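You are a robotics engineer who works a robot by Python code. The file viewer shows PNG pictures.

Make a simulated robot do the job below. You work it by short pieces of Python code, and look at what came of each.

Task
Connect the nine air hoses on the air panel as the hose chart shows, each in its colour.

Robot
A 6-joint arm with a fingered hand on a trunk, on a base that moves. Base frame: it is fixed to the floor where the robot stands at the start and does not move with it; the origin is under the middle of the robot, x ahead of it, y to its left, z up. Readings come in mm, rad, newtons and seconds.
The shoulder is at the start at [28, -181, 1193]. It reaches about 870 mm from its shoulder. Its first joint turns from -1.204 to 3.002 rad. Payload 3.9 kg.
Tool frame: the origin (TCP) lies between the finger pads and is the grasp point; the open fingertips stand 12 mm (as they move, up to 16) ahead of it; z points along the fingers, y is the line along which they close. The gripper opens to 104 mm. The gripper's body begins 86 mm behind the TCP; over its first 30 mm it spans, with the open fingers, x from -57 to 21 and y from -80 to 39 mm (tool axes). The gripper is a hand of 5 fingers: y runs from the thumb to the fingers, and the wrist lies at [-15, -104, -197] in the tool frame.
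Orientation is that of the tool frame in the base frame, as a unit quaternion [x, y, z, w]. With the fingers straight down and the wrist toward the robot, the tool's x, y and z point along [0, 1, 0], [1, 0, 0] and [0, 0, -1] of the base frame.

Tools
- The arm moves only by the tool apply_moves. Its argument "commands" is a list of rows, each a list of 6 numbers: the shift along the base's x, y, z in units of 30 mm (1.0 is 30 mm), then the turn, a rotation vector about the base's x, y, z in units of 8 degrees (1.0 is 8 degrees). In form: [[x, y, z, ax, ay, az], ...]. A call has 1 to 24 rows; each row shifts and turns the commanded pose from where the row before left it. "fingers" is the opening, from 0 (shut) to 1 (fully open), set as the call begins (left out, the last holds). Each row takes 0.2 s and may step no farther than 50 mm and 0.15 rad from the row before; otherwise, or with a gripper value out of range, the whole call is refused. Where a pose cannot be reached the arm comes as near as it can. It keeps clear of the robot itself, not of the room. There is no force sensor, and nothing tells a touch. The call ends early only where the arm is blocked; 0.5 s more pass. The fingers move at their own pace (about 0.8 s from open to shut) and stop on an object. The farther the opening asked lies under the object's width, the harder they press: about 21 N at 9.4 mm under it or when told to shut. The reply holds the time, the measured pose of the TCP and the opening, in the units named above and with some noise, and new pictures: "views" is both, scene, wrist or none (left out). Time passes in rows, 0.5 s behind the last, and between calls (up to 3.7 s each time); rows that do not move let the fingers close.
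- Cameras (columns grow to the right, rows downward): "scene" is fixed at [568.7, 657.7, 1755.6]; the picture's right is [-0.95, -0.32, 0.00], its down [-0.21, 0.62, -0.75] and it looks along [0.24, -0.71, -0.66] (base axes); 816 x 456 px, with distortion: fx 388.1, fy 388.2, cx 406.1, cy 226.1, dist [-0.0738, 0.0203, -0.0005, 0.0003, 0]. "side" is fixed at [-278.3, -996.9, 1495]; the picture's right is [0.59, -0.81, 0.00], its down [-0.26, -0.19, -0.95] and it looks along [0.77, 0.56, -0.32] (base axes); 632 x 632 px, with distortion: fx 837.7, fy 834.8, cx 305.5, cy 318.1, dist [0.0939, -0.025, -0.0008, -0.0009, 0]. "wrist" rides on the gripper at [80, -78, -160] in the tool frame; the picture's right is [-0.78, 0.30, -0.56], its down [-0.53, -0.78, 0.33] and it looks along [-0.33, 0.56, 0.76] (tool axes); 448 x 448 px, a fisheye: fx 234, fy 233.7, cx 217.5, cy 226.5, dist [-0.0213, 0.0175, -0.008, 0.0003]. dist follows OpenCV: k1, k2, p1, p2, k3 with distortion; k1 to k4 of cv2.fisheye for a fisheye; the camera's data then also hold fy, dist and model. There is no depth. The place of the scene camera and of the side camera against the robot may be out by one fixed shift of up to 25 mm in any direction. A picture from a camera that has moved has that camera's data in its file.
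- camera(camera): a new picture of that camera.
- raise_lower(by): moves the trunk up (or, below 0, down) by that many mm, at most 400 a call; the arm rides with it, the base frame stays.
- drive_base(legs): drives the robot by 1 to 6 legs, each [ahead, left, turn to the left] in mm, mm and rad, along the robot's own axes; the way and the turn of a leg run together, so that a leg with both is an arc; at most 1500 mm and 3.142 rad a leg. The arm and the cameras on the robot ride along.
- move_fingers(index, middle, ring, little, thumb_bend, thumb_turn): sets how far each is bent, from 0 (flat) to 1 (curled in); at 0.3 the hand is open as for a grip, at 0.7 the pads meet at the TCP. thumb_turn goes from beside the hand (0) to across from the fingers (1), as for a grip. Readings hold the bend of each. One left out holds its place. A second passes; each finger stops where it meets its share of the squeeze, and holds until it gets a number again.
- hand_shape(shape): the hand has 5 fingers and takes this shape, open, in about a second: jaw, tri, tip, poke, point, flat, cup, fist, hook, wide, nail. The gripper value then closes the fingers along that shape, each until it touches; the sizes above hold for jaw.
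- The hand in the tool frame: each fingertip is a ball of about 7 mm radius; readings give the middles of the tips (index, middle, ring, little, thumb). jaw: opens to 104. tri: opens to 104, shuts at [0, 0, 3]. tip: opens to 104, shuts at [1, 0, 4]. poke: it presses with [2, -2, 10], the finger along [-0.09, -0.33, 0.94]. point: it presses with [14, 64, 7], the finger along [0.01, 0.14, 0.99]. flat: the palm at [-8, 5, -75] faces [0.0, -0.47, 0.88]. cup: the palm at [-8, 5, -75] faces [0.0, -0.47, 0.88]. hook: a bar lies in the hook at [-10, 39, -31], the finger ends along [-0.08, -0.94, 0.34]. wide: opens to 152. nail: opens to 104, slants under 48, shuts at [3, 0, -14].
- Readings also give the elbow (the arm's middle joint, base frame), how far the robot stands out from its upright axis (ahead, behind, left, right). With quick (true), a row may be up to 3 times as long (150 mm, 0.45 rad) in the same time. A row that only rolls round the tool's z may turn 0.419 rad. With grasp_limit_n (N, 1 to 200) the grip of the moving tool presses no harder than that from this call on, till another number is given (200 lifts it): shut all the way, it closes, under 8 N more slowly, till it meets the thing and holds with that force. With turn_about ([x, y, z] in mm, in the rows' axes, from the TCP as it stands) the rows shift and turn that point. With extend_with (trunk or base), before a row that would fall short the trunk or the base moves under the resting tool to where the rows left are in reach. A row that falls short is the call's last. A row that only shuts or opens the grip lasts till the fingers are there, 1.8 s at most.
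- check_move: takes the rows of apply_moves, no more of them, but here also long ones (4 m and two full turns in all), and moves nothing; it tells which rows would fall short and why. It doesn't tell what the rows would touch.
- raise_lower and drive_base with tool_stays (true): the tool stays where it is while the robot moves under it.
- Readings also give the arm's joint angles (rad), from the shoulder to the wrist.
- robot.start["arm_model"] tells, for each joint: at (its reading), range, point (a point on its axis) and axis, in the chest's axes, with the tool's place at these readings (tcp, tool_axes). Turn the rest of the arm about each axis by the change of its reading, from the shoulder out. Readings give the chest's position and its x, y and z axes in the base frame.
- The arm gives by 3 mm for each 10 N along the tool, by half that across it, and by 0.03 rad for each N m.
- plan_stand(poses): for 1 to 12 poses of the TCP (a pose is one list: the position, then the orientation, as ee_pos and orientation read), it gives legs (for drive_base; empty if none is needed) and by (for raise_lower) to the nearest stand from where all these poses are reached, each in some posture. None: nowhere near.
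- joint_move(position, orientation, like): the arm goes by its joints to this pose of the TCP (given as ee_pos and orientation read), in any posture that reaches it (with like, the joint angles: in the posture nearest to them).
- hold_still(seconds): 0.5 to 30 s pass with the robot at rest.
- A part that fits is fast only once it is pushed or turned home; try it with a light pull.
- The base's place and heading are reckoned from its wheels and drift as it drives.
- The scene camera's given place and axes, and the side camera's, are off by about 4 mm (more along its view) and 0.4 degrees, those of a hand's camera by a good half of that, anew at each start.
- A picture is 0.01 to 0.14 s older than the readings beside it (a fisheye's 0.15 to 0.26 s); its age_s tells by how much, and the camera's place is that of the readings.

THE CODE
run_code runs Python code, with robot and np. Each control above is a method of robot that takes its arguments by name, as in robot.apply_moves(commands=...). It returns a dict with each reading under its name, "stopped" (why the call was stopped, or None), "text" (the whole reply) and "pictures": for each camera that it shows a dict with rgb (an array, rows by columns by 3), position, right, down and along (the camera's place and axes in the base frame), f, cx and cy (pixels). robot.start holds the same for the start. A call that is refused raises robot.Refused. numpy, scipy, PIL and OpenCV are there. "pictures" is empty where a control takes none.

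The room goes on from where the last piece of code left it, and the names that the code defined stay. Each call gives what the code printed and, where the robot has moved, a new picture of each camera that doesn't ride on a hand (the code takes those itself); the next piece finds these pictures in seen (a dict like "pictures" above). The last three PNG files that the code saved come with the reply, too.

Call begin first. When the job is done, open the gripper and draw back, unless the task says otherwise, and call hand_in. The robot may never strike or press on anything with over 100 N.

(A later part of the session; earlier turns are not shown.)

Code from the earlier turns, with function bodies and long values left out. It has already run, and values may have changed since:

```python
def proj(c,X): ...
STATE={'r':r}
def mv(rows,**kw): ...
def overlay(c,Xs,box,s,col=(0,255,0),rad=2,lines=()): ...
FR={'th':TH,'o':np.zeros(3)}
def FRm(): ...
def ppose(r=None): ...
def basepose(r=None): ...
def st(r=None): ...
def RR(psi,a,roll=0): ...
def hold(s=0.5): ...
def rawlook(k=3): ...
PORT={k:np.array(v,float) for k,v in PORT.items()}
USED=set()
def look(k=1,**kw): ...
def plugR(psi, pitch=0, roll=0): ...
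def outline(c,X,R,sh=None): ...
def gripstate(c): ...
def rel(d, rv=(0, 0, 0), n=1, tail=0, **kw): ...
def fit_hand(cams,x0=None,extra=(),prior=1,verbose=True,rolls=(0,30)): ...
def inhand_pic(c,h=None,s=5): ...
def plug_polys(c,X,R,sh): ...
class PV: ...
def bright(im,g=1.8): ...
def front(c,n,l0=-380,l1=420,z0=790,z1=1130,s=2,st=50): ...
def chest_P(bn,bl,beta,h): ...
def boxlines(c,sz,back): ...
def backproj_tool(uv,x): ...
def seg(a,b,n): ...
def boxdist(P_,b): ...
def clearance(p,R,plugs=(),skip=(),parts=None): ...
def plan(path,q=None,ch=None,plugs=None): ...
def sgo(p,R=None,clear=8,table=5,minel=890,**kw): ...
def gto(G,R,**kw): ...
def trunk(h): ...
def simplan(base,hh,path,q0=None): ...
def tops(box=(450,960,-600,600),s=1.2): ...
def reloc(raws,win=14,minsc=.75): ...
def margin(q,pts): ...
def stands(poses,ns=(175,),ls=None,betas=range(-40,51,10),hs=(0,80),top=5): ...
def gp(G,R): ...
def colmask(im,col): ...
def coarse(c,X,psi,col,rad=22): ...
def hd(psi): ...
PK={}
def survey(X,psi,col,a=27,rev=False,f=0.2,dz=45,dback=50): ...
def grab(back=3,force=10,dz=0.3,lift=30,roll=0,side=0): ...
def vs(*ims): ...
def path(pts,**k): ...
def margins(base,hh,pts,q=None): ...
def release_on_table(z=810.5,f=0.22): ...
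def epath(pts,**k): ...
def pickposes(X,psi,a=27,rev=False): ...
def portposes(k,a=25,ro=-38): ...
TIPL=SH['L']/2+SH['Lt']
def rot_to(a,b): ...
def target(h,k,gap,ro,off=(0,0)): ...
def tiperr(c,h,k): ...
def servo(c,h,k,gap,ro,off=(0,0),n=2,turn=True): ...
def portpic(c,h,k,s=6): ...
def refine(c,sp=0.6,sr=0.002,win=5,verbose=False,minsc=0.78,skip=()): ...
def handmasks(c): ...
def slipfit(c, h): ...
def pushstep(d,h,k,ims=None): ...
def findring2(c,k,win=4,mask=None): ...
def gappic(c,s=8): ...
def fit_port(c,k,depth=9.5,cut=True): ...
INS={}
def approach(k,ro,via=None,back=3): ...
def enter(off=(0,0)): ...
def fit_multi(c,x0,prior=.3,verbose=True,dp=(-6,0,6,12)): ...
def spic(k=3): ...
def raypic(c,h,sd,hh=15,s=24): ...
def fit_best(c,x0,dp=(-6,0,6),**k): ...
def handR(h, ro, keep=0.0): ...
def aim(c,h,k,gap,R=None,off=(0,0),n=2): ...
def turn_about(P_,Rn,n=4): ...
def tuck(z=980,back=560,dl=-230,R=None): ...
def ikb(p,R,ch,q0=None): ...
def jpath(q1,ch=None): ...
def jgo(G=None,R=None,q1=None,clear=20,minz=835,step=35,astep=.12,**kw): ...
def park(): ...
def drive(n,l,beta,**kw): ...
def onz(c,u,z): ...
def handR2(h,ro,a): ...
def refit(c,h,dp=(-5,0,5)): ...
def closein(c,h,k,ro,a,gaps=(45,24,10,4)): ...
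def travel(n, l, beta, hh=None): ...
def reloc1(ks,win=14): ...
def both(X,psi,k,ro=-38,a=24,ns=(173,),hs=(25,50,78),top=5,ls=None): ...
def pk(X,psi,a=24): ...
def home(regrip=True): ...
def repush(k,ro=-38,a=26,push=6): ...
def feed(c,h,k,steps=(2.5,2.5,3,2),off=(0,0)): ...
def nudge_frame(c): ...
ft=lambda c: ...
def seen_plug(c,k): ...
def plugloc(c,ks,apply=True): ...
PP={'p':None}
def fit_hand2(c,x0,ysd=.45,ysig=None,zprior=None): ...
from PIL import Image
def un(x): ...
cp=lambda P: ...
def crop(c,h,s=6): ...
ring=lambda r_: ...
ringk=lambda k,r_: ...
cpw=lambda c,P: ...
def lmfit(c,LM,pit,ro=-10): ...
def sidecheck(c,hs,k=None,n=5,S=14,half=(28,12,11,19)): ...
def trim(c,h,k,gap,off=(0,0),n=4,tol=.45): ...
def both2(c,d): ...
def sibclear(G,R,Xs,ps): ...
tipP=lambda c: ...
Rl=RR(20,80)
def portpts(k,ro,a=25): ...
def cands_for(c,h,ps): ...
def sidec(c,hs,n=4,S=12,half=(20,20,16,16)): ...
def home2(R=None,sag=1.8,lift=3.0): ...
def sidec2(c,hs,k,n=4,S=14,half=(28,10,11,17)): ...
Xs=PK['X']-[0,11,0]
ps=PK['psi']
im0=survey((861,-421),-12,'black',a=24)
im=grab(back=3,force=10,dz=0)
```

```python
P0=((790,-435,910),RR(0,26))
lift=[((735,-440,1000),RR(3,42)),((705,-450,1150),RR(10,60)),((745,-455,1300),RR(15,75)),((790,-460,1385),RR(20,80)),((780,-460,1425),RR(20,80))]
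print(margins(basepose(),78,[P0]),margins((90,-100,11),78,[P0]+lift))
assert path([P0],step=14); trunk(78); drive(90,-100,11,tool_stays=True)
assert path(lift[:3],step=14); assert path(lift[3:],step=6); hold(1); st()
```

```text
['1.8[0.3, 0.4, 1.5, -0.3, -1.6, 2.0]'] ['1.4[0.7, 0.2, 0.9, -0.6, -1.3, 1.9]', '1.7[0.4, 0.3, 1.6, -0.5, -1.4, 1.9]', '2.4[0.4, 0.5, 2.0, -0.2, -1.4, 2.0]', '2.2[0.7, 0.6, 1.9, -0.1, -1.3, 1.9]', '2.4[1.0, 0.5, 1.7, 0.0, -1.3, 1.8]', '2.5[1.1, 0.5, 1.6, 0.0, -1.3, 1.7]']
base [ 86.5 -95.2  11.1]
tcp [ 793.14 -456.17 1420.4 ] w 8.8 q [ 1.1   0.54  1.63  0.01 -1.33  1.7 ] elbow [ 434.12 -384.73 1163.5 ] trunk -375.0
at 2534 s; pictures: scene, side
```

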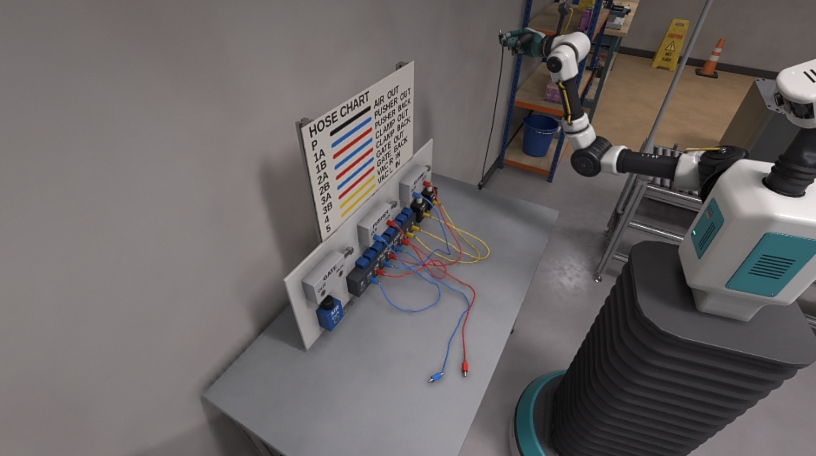

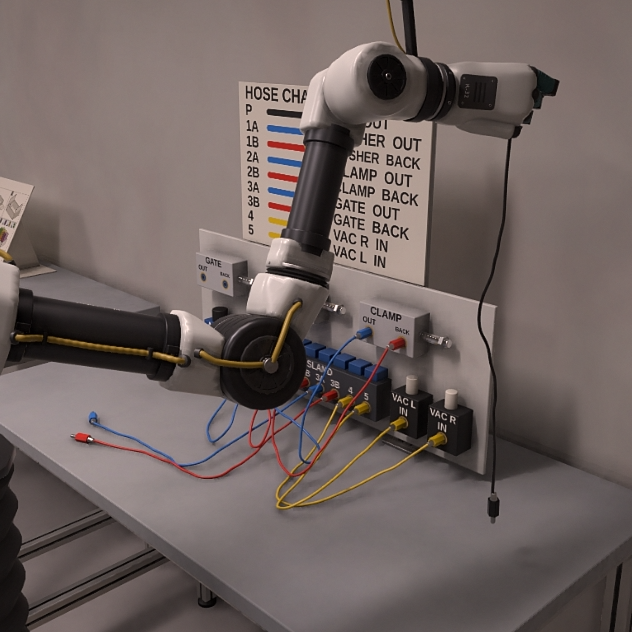

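```python
assert path([((705,-440,1425),Rl)],step=12)
drive(-20,50,11.2,tool_stays=True); assert path([((640,-400,1425),Rl),((630,-170,1425),Rl)],step=14)
drive(-40,330,11.2,tool_stays=True); assert path([((630,115,1425),Rl)],step=14)
drive(-40,615,11.2,tool_stays=True); assert path([((640,400,1425),Rl)],step=14)
drive(30,750,9,tool_stays=True); st()
```

```text
base [-16.5  52.   11.2]
base [-35.8 326.7  11.4]
base [-43.5 611.2  11.5]
base [ 28.9 751.9   8.9]
tcp [ 651.83  402.69 1418.  ] w 7.5 q [ 1.    0.56  1.94  0.06 -1.55  1.75] elbow [ 344.26  436.66 1142.9 ] trunk -375.0
at 2577 s; pictures: scene, side
```

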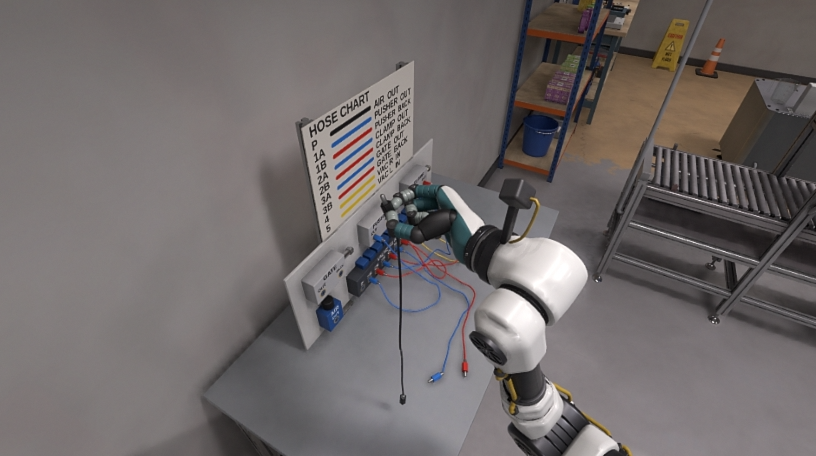

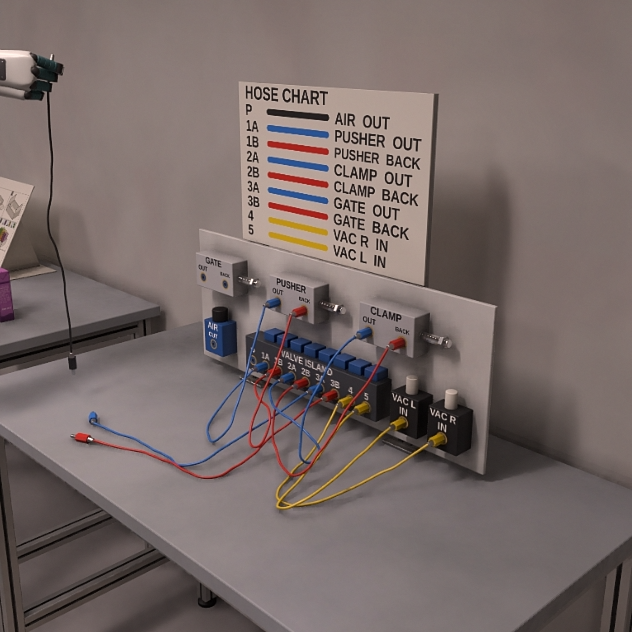

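```python
lay=[((835,450,1385),RR(20,80)),((835,450,1364),RR(20,80)),((775,450,1325),RR(18,76)),((690,440,1205),RR(10,62)),((665,380,1110),RR(5,50)),((700,315,1015),RR(8,38)),((760,280,915),RR(10,26))]
m_=margins(basepose(),78,lay); print(m_); assert 'X' not in m_
assert path([((750,430,1400),Rl)],step=12); assert path(lay[:1],step=7); hold(.7)
assert path(lay[1:2],step=6); assert path(lay[2:],step=14); st()
```

```text
['1.5[1.3, 0.2, 1.1, -0.3, -0.9, 1.7]', '1.5[1.2, 0.2, 1.1, -0.3, -0.9, 1.8]', '1.6[1.0, 0.3, 1.5, -0.3, -1.1, 1.7]', '1.6[0.7, 0.3, 1.8, -0.4, -1.4, 1.7]', '2.2[0.5, 0.4, 1.7, -0.3, -1.5, 1.8]', '2.5[0.6, 0.5, 1.4, -0.2, -1.3, 1.7]', '-0.4[1.1, 0.4, 0.1, -0.5, -0.7, 1.7]']
tcp [765.23 281.03 901.4 ] w 8.1 q [ 1.17  0.39  0.02 -0.55 -0.65  1.74] elbow [ 384.29  493.12 1176.5 ] trunk -375.0
at 2600 s; pictures: scene, side
```

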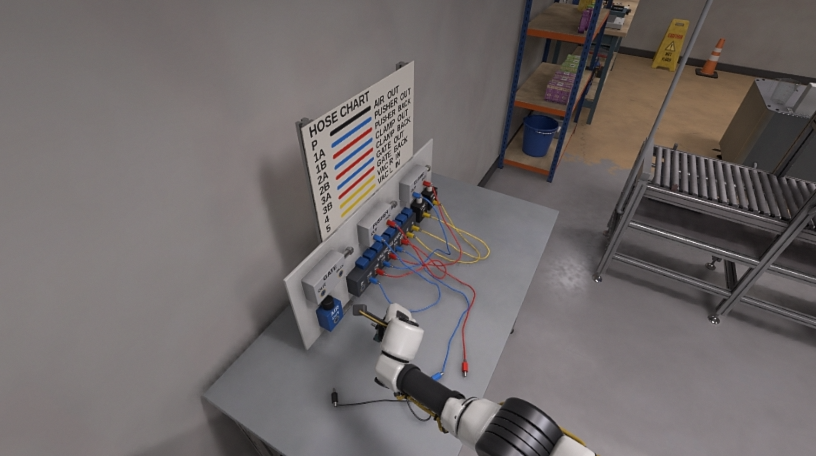

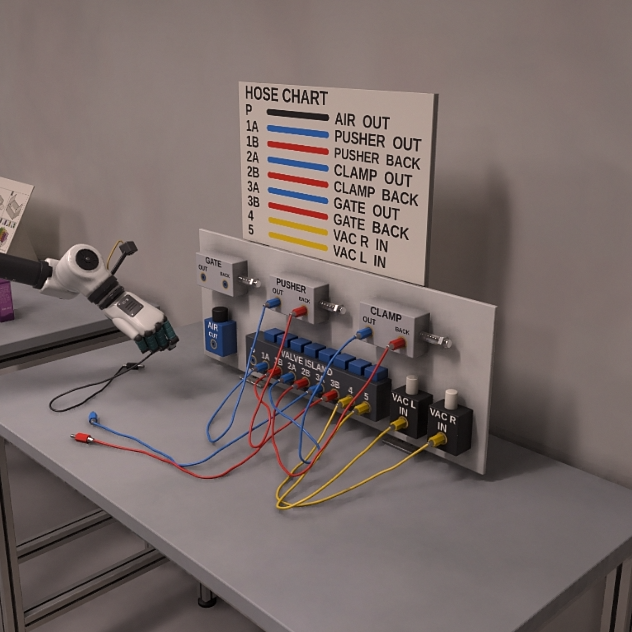

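```python
rel([-20,5,-10],n=2); drive(150,680,9,tool_stays=True); drive(170,552,24,tool_stays=True); trunk(50)
reloc([rawlook(1)])
assert path([((800,250,865),RR(5,22)),((828,228,833),RR(3,16))],step=12); c=look(1,sp=.7); print(c['width'])
release_on_table(812); gto((775,220,875),RR(8,28)); reloc([rawlook(1)])
TILT=27.; im=survey((828,226),0,'black',a=27); Image.fromarray(im).save('a.png')
```

```text
base [149.8 682.9   9. ]
base [169.6 548.7  23.3]
reloc [0.97 4.56] -0.88 [3] maxres 0.05
reloc [0.03 0.05] -0.02 [3] maxres 0.05
7.7
too few rings [[('AIR', array([ 48.03, 274.04])), ('P', array([132.78, 173.29]))]]
plug [829.88 229.88 806.9 ] -31.9 score 0.95 rms [3.4] | free [830.14 229.51 805.84] -31.6 [0.76 4.24] rings 2
at 2624 s; pictures: scene, side, a.png
```

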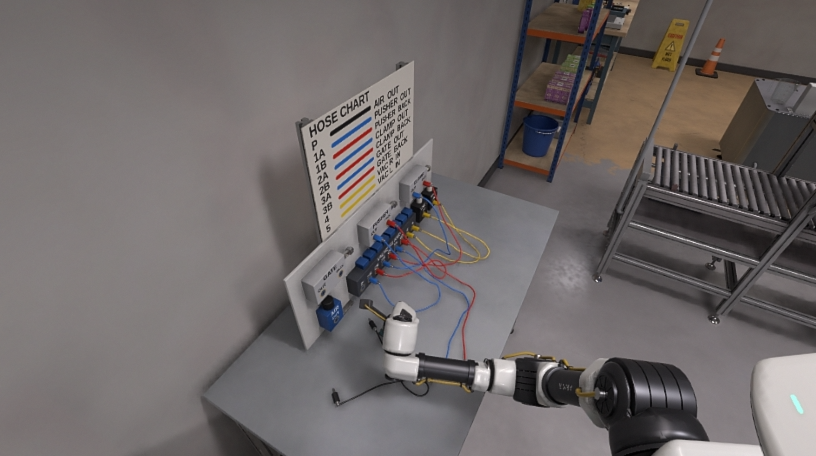

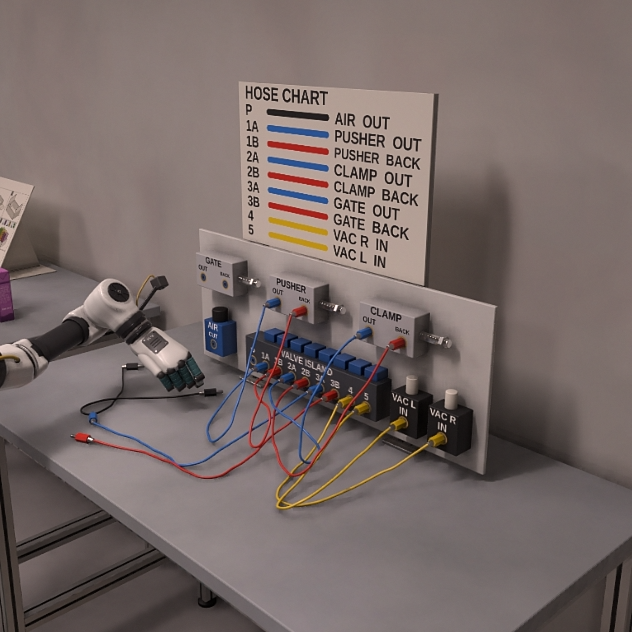

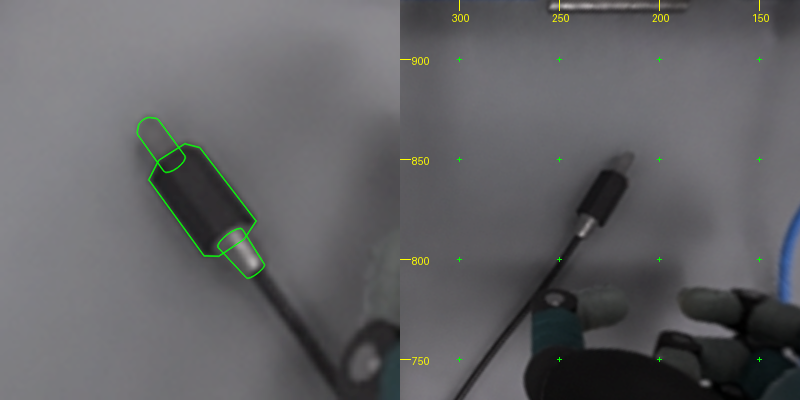

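```python
for ps_ in (-32,-25):
  for a_ in (24,27,30):
    P_=[(PK['X']+[0,0,32],RR(ps_,a_)),(PK['X'],RR(ps_,a_))]; print(ps_,a_,margins(basepose(),50,P_),margins((172,640,22),50,P_),[clearance(*gp(*p),USED,skip=('table',))[0] for p in P_])
Image.fromarray(tops((480,920,0,620),1.3)).save('a.png')
```

```text
-32 24 ['1.6[0.7, 0.3, 0.8, -0.4, -1.7, 2.4]', '1.3[0.7, 0.3, 0.7, -0.5, -1.6, 2.5]'] ['1.4[0.7, 0.5, 0.7, -0.4, -1.5, 2.4]', '0.9[0.7, 0.4, 0.6, -0.4, -1.4, 2.4]'] [(-6.0, 'cam', 'cylg'), (-0.9, 'cam', 'cylg')]
-32 27 ['1.6[0.6, 0.3, 0.9, -0.5, -1.6, 2.5]', '1.4[0.7, 0.3, 0.7, -0.5, -1.5, 2.5]'] ['1.5[0.6, 0.5, 0.8, -0.4, -1.5, 2.4]', '1.1[0.7, 0.4, 0.6, -0.4, -1.4, 2.5]'] [(1.9, 'cam', 'cylg'), (5.0, 'cam', 'cylg')]
-32 30 ['1.5[0.6, 0.3, 0.9, -0.5, -1.6, 2.5]', '1.3[0.6, 0.3, 0.8, -0.5, -1.5, 2.6]'] ['1.6[0.6, 0.5, 0.8, -0.4, -1.5, 2.5]', '1.2[0.6, 0.4, 0.7, -0.4, -1.4, 2.5]'] [(9.7, 'cam', 'cylg'), (12.1, 'cam', 'cylg')]
-25 24 ['1.7[0.6, 0.4, 1.0, -0.4, -1.6, 2.3]', '1.7[0.6, 0.3, 0.8, -0.5, -1.5, 2.4]'] ['1.8[0.6, 0.5, 0.9, -0.3, -1.5, 2.3]', '1.4[0.6, 0.5, 0.7, -0.4, -1.4, 2.3]'] [(4.1, 'cam', 'cylg'), (4.3, 'cam', 'cylg')]
-25 27 ['1.8[0.6, 0.4, 1.0, -0.5, -1.6, 2.4]', '1.8[0.6, 0.3, 0.9, -0.5, -1.5, 2.4]'] ['1.9[0.6, 0.5, 0.9, -0.4, -1.5, 2.3]', '1.5[0.6, 0.5, 0.8, -0.4, -1.4, 2.4]'] [(12.5, 'cam', 'cylg'), (13.3, 'cam', 'cylg')]
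-25 30 ['1.8[0.5, 0.4, 1.0, -0.5, -1.6, 2.4]', '1.6[0.5, 0.3, 0.9, -0.5, -1.5, 2.5]'] ['1.9[0.5, 0.5, 0.9, -0.4, -1.5, 2.4]', '1.6[0.5, 0.5, 0.8, -0.4, -1.4, 2.4]'] [(20.9, 'cam', 'cylg'), (21.9, 'cam', 'cylg')]
at 2624 s; pictures: a.png
```

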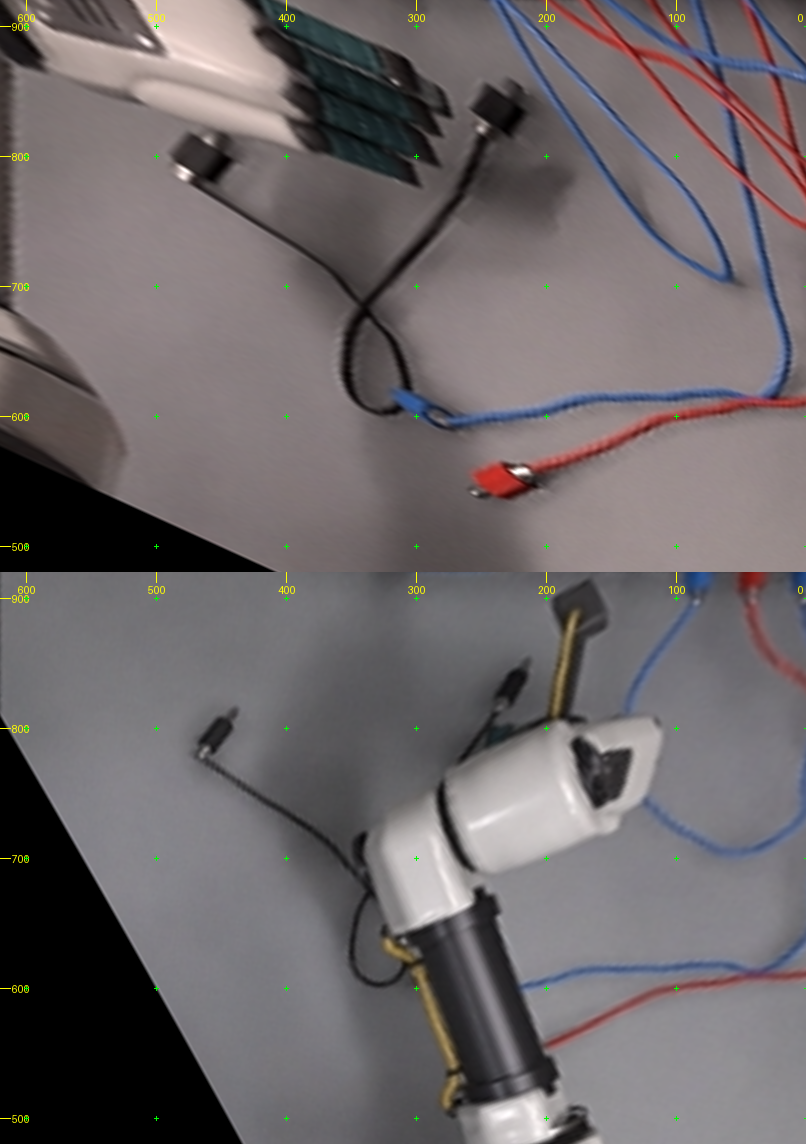

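```python
TILT=28.; PK['a']=28; PK['psi']=-26; K='P'; RO=-38
im=grab(back=5,force=10,dz=0,lift=24); PP['p']=(0,2); h=refit(PK['c2'],dict(x=[5,0,-2,-4,0,0])); h0=h
pts=[((812,215,865),RR(-10,28,-15)),((812,174,883),RR(0,29,RO))]; print(plan([gp(G,R) for G,R in pts]))
assert path(pts,step=12)
reloc([rawlook(1)]); c=look(2); h=refit(c,h); print(*tiperr(c,h,K),c['width'],len(c['ob']),c['tp']-c['rp'])
Image.fromarray(np.hstack([crop(PK['c2'],h0),crop(c,h)])).save('a.png'); Image.fromarray(c['rgb']).resize((896,896)).save('b.png')
```

```text
tips before [[ -6.34 -17.2    0.19]
 [ -5.89  18.7    2.61]] after [ -4.54 -11.56   1.39  -7.03  14.94   2.31] w 11.2
width 10.0
fit [ 5.7 -0.1 -1.  -2.1 -0.1 -0.3] [3.83, 3.89, 3.9] tip spread [0.  0.2 0.1]
{'q': array([ 0.25,  0.44,  0.  ,  1.13, -0.98, -1.35,  2.12]), 'elbow': 938, 'clear': (25.1, 'cam', 'cylg'), 'table': 29.9, 'q2': 0.36}
too few rings [[('GB', array([99.66, 24.45])), ('P', array([125.75, 238.37]))]]
fit [ 5.7 -0.1 -2.  -2.3 -0.  -1.6] [7.01, 7.13, 7.18] tip spread [0.  0.2 0.1]
[-50.56  -0.11   7.07] [-0.68  2.21] 10.35 1 [-0.29  0.   -0.28]
at 2639 s; pictures: scene, side, a.png, b.png
```

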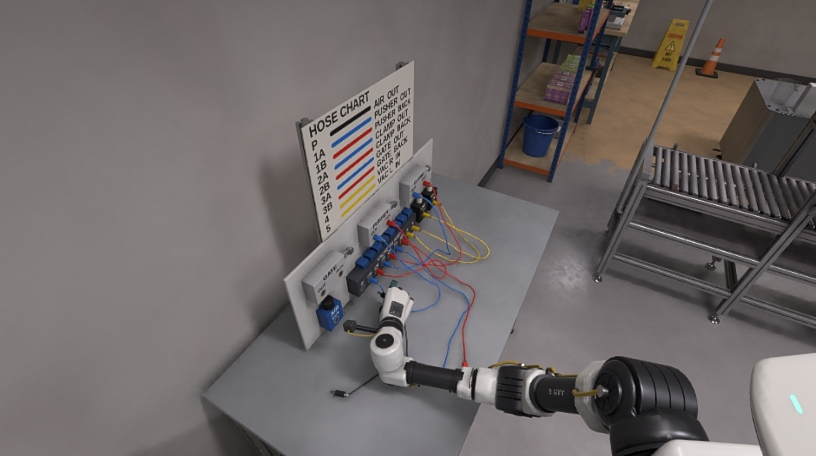

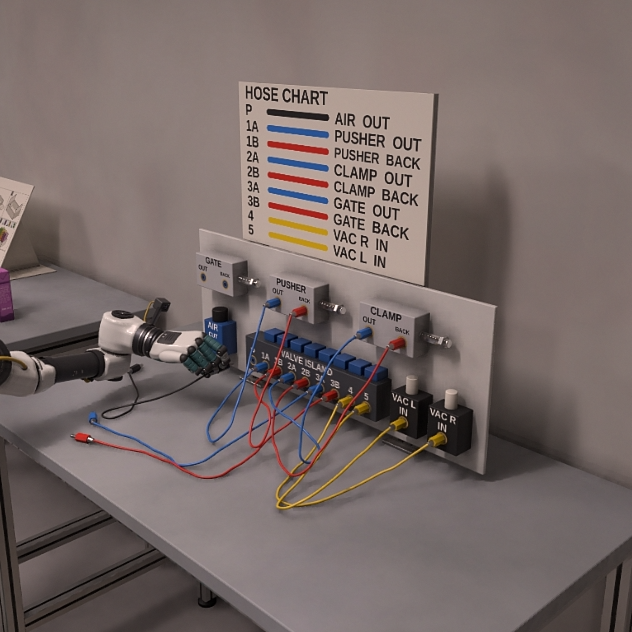

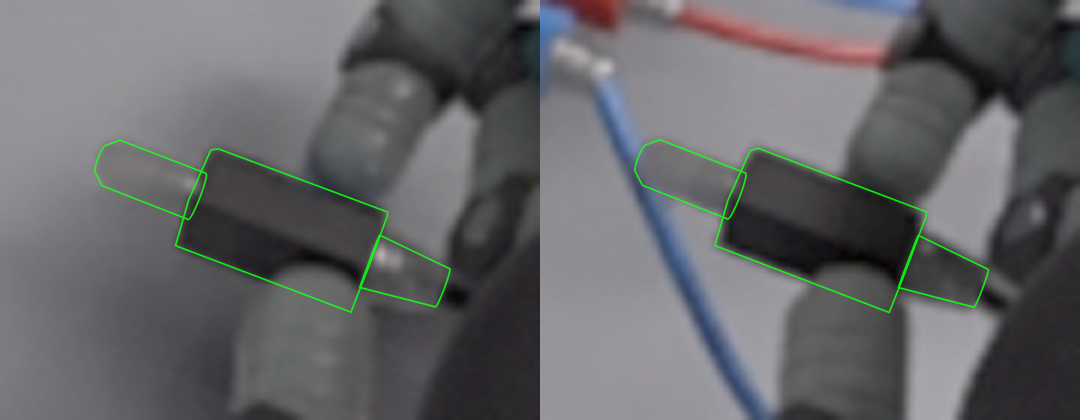

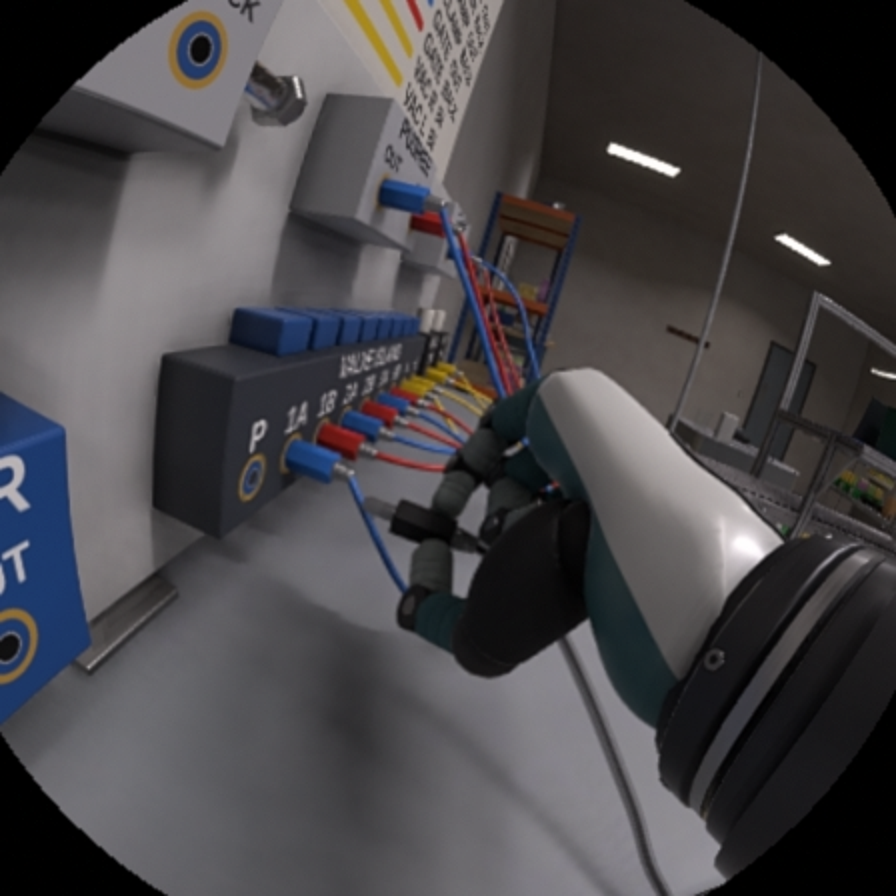

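```python
plugloc(c,['1A','1B','2A','PO'],apply=True)
for a_ in (27,29,31):
    R=handR2(h,RO,a_); print(a_,clearance(PORT[K]-[TIPL-9,0,0]-R@h['X'],R,USED)[:4])
c=look(1); PP['p']=(0.5,1.5)
c,h,im=closein(c,h,K,RO,29,gaps=(30,18,10,4)); Image.fromarray(im).save('a.png')
cd=cands_for(c,h,(-3,1,5)); Image.fromarray(sidec2(c,cd,K)).save('b.png')
```

```text
1A [ 0.3  0.4 58.6] 6.0  PO [0.1 0.2 7.6] 8.2
 plugloc extra [-0.06  0.17  0.11] total [-0.35  0.17 -0.17] maxres 1.3
27 [(11.4, 'index', 'plug1A'), (15.1, 'index', 'valve'), (15.1, 'thumb', 'valve'), (16.1, 'index', 'fer1A')]
29 [(11.1, 'index', 'plug1A'), (15.1, 'thumb', 'valve'), (15.2, 'index', 'valve'), (15.8, 'index', 'fer1A')]
31 [(10.8, 'index', 'plug1A'), (15.2, 'index', 'valve'), (15.2, 'thumb', 'valve'), (15.4, 'index', 'fer1A')]
clear at home [(10.4, 'thumb', 'valve'), (10.5, 'index', 'valve')] plug axis [1.   0.01 0.01]
fit [ 6.6  0.  -1.8 -4.5  0.5 -5.2] [4.88, 4.91, 4.92] tip spread [0.  0.1 0. ]
30 err [-29.22  -0.79   0.68] [-1.14  2.68] rings 2 w 11.0
fit [ 6.5  0.1 -1.6 -4.3  0.5 -5.9] [5.27, 5.42, 5.5] tip spread [0.  0.1 0. ]
18 err [-18.39   0.64  -0.17] [-0.5   2.41] rings 2 w 11.0
fit [ 6.4 -0.  -1.8 -3.2  0.5 -2.9] [4.0, 4.0, 4.03] tip spread [0.  0.  0.1]
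10 err [-11.35   0.27  -0.67] [0.26 1.44] rings 2 w 10.7
fit [ 6.5  0.1 -1.8 -3.   0.5 -2.3] [6.73] tip spread [0.]
4 err [-3.36 -0.72 -0.45] [0.4  1.28] rings 2 w 10.7
[ 6.2  0.1 -1.8 -4.5 -3.  -3. ] 6.5 [-3.61 -2.17 -1.27] [-2.89 -0.59]
[ 6.4  0.1 -1.7 -2.7  1.  -2.6] 6.88 [-3.39 -0.35 -0.26] [0.94 1.49]
[ 6.8  0.1 -1.6 -0.9  5.  -2.4] 6.7 [-3.19  1.44  0.66] [4.79 3.57]
at 2648 s; pictures: scene, side, a.png, b.png
```

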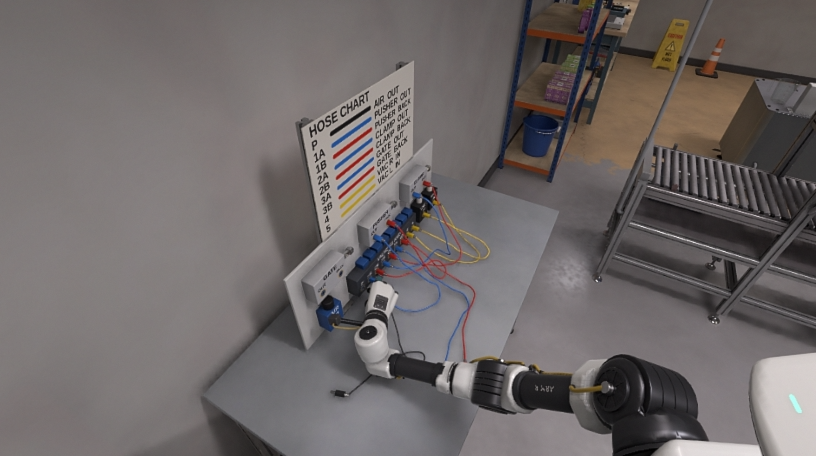

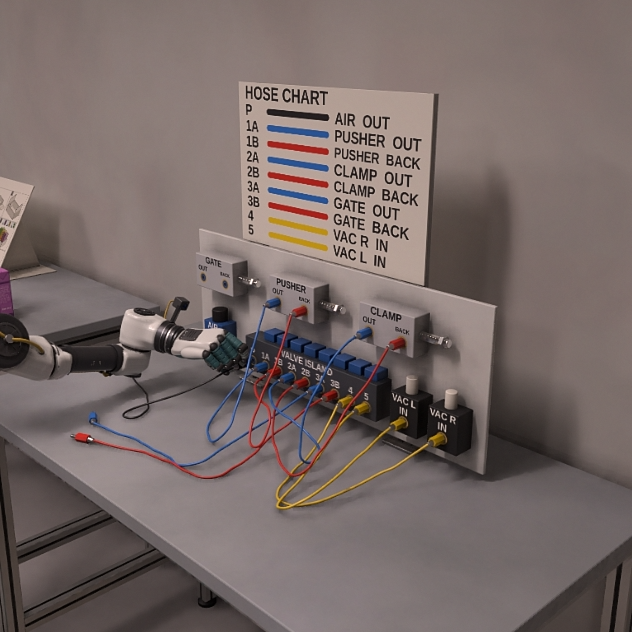

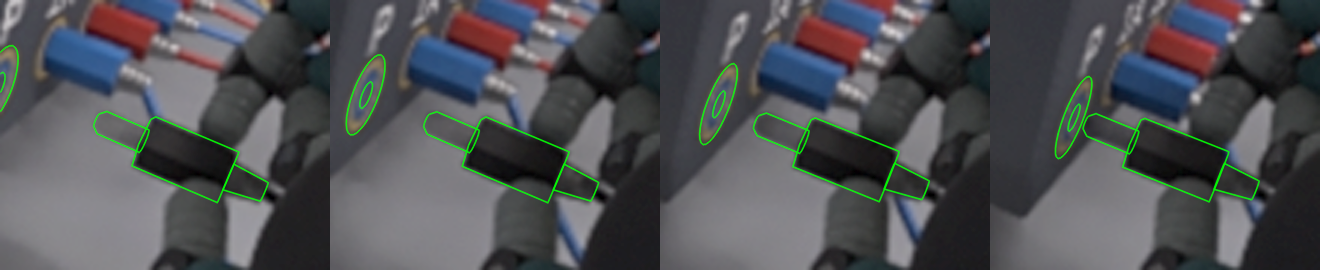

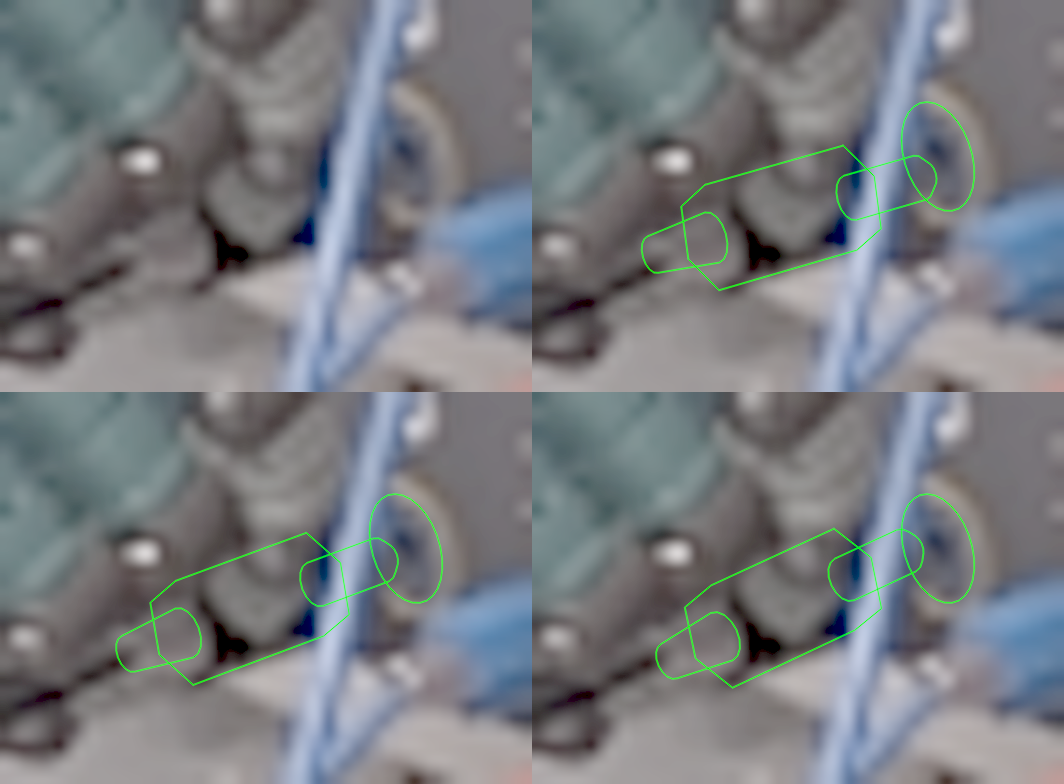

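```python
PP['p']=None
c,hs,im=feed(c,h,K,off=(0.3,0.2),steps=(2.5,2.5,2.5,2)); Image.fromarray(im).save('a.png')
print(clearance(*gp(PORT[K]+[13.5-TIPL+1,0,0],RR(0,31,RO)),USED)[:5])
```

```text
cmd [2.6 0.8 0.5] rigid tip [-0.33  0.64  0.27] | seen tip [-0.45  0.04 -0.24] ang [-0.97  0.37] slip [-0.1  0.1 -0.1 -0.5 -1.6  1.1] w 10.7 rings 2
cmd [2.5 0.  0. ] rigid tip [1.83 0.62 0.43] | seen tip [1.62 0.81 0.12] ang [1.21 1.29] slip [-0.2  0.1 -0.3  0.6  0.4  0.3] w 10.6 rings 2
cmd [2.5 0.  0. ] rigid tip [3.2  0.58 0.84] | seen tip [2.46 0.75 0.02] ang [1.26 0.35] slip [-0.7  0.1 -0.4  1.3 -0.3  0.3] w 10.7 rings 2
cmd [ 2.5 -0.   0.1] rigid tip [ 5.35 -0.09  1.68] | seen tip [3.95 1.17 0.19] ang [3.03 0.24] slip [-1.3  0.8 -0.7  2.7  0.7 -0.8] w 9.0 rings 2
cmd [2.  0.2 0. ] rigid tip [ 8.12 -0.15  0.78] | seen tip [ 6.    1.15 -0.05] ang [2.86 1.11] slip [-2.1  0.7 -0.4  2.1  1.3  3.5] w 8.9 rings 2
in True 6.002780410815376
[(2.3, 'thumb', 'valve'), (3.3, 'index', 'valve'), (9.1, 'index', 'plug1A'), (15.3, 'curled', 'plug1A'), (15.4, 'index', 'fer1A')]
at 2655 s; pictures: scene, side
```

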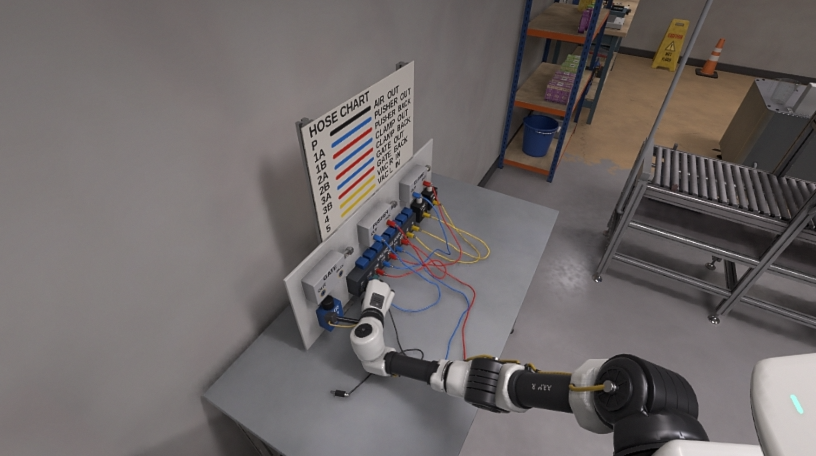

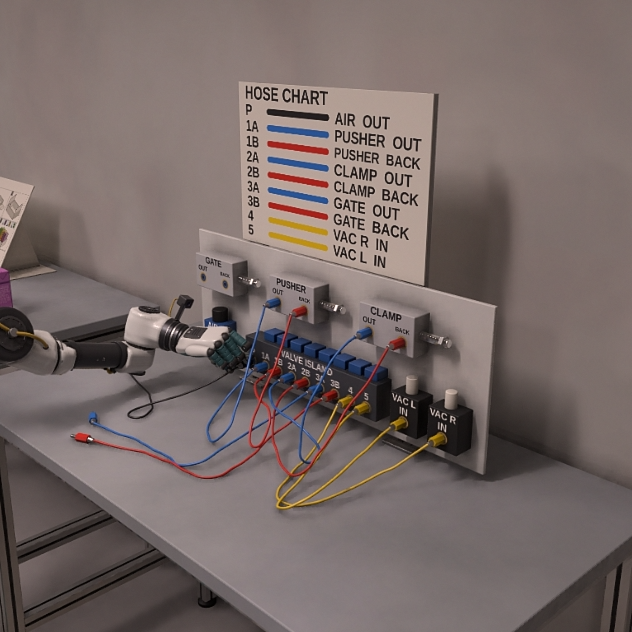

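```python
c,hs=pushstep([2.2,0,.2],h,K); INS['d']=tiperr(c,hs,K)[0][0]
assert INS['d']>6.3
im=home2(RR(0,31,RO),sag=1.4,lift=2.2); Image.fromarray(im).save('a.png')
```

```text
cmd [2.2 0.  0.2] rigid tip [ 9.25 -0.05  0.89] | seen tip [7.25 1.14 0.09] ang [3.78 1.22] slip [-1.9  0.3 -0.8  2.7  2.1  4.8] w 9.0 rings 2
 open: depth 7.2 g [-3.7  2.2  4.3]
 regrip depth 7.4 err [ 0.9 -0.7  0.1] rings 2
 depth 7.1 grip [-4.2  1.2  2.4] lag 3.3 w 9.6
 depth 6.7 grip [-3.2 -0.1  1.6] lag 6.1 w 9.6
 depth 7.1 grip [-2.3  1.   2.5] lag 6.5 w 10.4
 depth 6.7 grip [-0.9 -0.   2.2] lag 7.6 w 10.7
 depth 7.5 grip [-0.2 -0.7  2. ] lag 7.9 w 10.7
 depth 7.4 grip [ 3.3 -0.8  1.6] lag 7.8 w 11.5
NOT HOME
at 2672 s; pictures: scene, side, a.png
```

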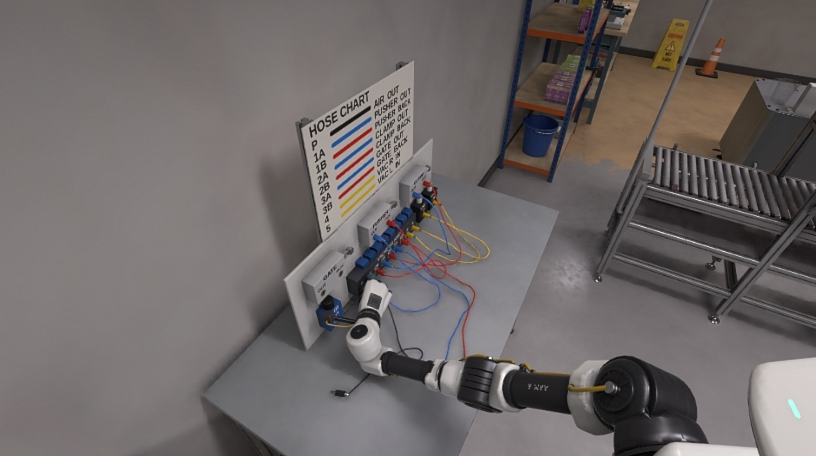

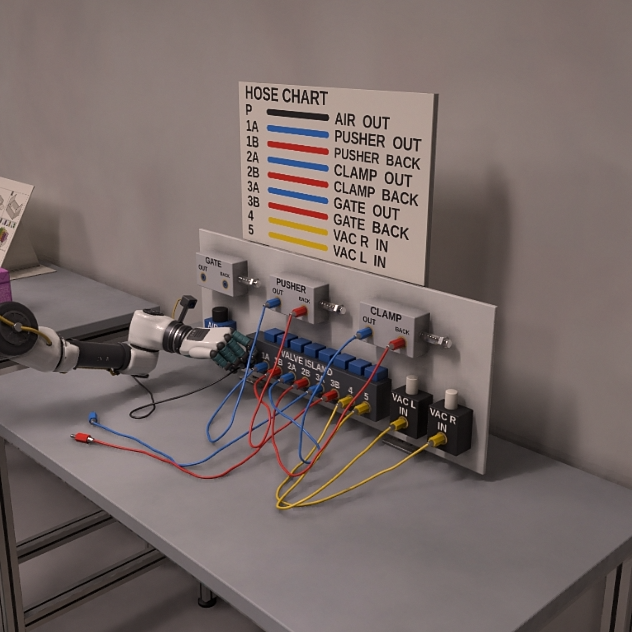

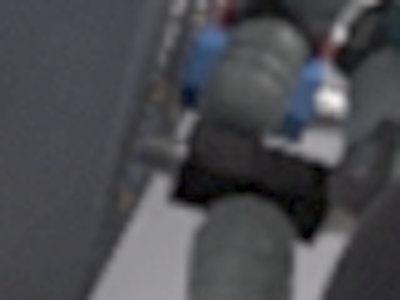

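```python
def regrip(k,sag=1.0,d=7.3):
    mv([[0]*6]*2,fingers=0.19)
    for i in range(4):
        c=look(1); x,rms,(Xp,Rp,_)=fit_port(c,k,d); e=Xp*[1,0,0]+PORT[k]*[0,1,1]+[-5.5,0,-sag]-gripstate(c); print(' regrip depth',round(x[0],1),x[1:5].round(1),'err',e.round(1),'rings',len(c['ob']))
        if np.abs(e[1:]).max()<.9 and abs(e[0])<2: break
        if i<3: rel(e*.85,n=2)
    mv([[0]*6]*2,fingers=0.0,grasp_limit_n=200); return x[0]
def wiggle(k,d,pre=4.5,r=1.8):
    c=look(1); t0_=c['rp'][0]; rel([pre,0,0],n=2); tot=pre; prev=np.zeros(2)
    for i,o in enumerate([(0,0),(0,1),(0,1.6),(-1,.8),(-1,-.5),(0,-1),(1,-.3),(1,1),(0,.5)]):
        o=np.array(o)*r
        if i: rel([0,*(o-prev)],n=2)
        prev=o; c=look(1); x,rms,(Xp,_,_)=fit_port(c,k,d+.5); lag=tot-(c['rp'][0]-t0_); print('  wiggle',o,'depth',round(x[0],1),'grip',(gripstate(c)-Xp).round(1),'lag',round(lag,1))
        if x[0]>d+.9: break
    return x[0],lag
d=regrip(K); d,lag=wiggle(K,d)
```

```text
regrip depth 6.7 [0.1 0.  0.4 2.6] err [-11.8  -0.2  -2.5] rings 2
 regrip depth 7.4 [-0.2 -0.2  0.1  1.8] err [-0.8  0.3  1.3] rings 2
 regrip depth 7.5 [-0.1 -0.3  2.3  3. ] err [-0.5 -0.1 -0.6] rings 2
  wiggle [0. 0.] depth 7.0 grip [-3.9  0.6  0.9] lag 2.9
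  wiggle [0.  1.8] depth 7.2 grip [-4.2 -0.2  0.7] lag 2.8
  wiggle [0.   2.88] depth 7.1 grip [-3.9  0.7  1.4] lag 2.6
  wiggle [-1.8   1.44] depth 7.3 grip [-4.1  1.3  1.5] lag 3.8
  wiggle [-1.8 -0.9] depth 7.3 grip [-4.1  0.9  1.3] lag 3.8
  wiggle [ 0.  -1.8] depth 7.4 grip [-4.   0.4  1.5] lag 3.4
  wiggle [ 1.8  -0.54] depth 7.5 grip [-3.9  0.9  1.6] lag 3.9
  wiggle [1.8 1.8] depth 7.6 grip [-3.9  1.4  1.9] lag 4.5
  wiggle [0.  0.9] depth 7.7 grip [-3.9  2.   1.9] lag 4.5
at 2688 s; pictures: scene, side
```

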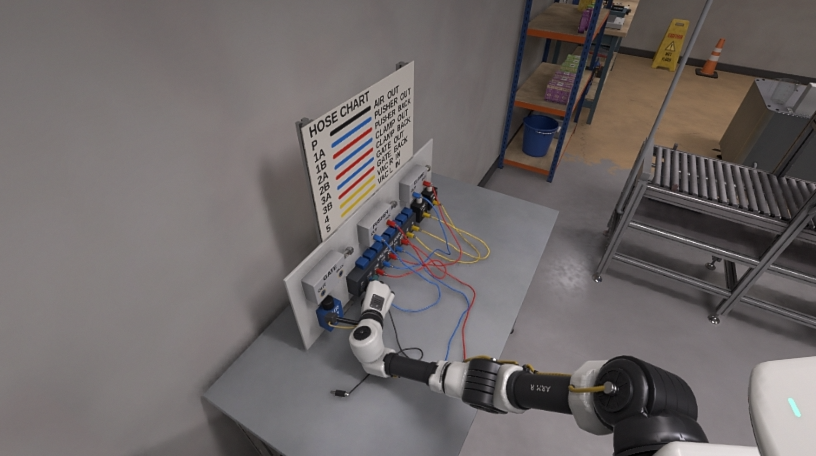

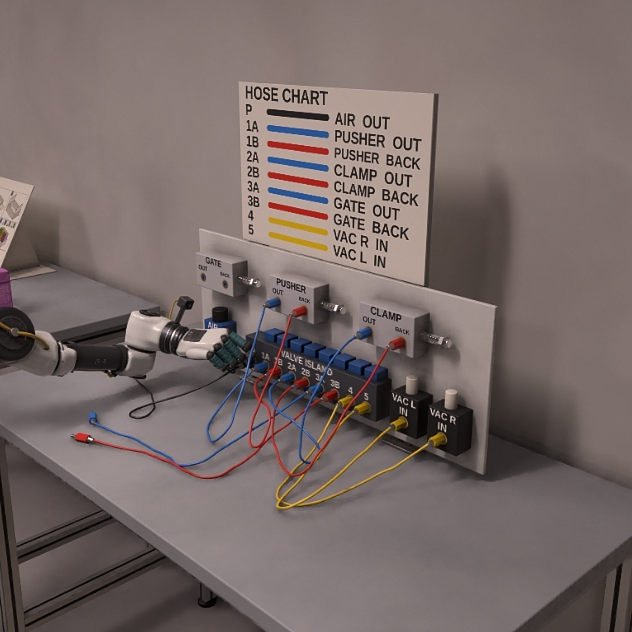

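```python
c=look(3); x,rms,(Xp,Rp,_)=fit_port(c,K,7.7); print(x.round(1),gripstate(c)-PORT[K],c['width'],clearance(c['tp'],c['tR'],USED)[:4],STATE['r']['joint angles'])
cs=spic(4); u=proj(cs,[PORT[K]])[0].round().astype(int); box=(u[0]-28,u[1]-11,u[0]+10,u[1]+19); idl=lambda cc:outline(cc,PORT[K]+[x[0]-TIPL,0,0],plugR(0,0,x[5]))
Image.fromarray(np.hstack([bright(overlay(cs,[],box,14,lines=L_),2.6) for L_ in ([],idl(cs)+[ringk(K,11.6)])])).save('a.png')
Image.fromarray(np.vstack([bright(overlay(c,[],(160,225,260,295),9,lines=L_),2.0) for L_ in ([],[ringk(K,11.6)]+idl(c))])).save('b.png')
```

```text
[  7.7  -0.   -0.1   3.4   2.4 -35.2] [-21.84   0.51   0.7 ] 9.8 [(9.4, 'index', 'plug1A'), (13.6, 'thumb', 'valve'), (14.0, 'index', 'fer1A'), (14.7, 'index', 'valve')] [0.499, 0.424, 0.0, 0.731, -1.119, -1.189, 2.262]
at 2691 s; pictures: scene, side, a.png, b.png
```

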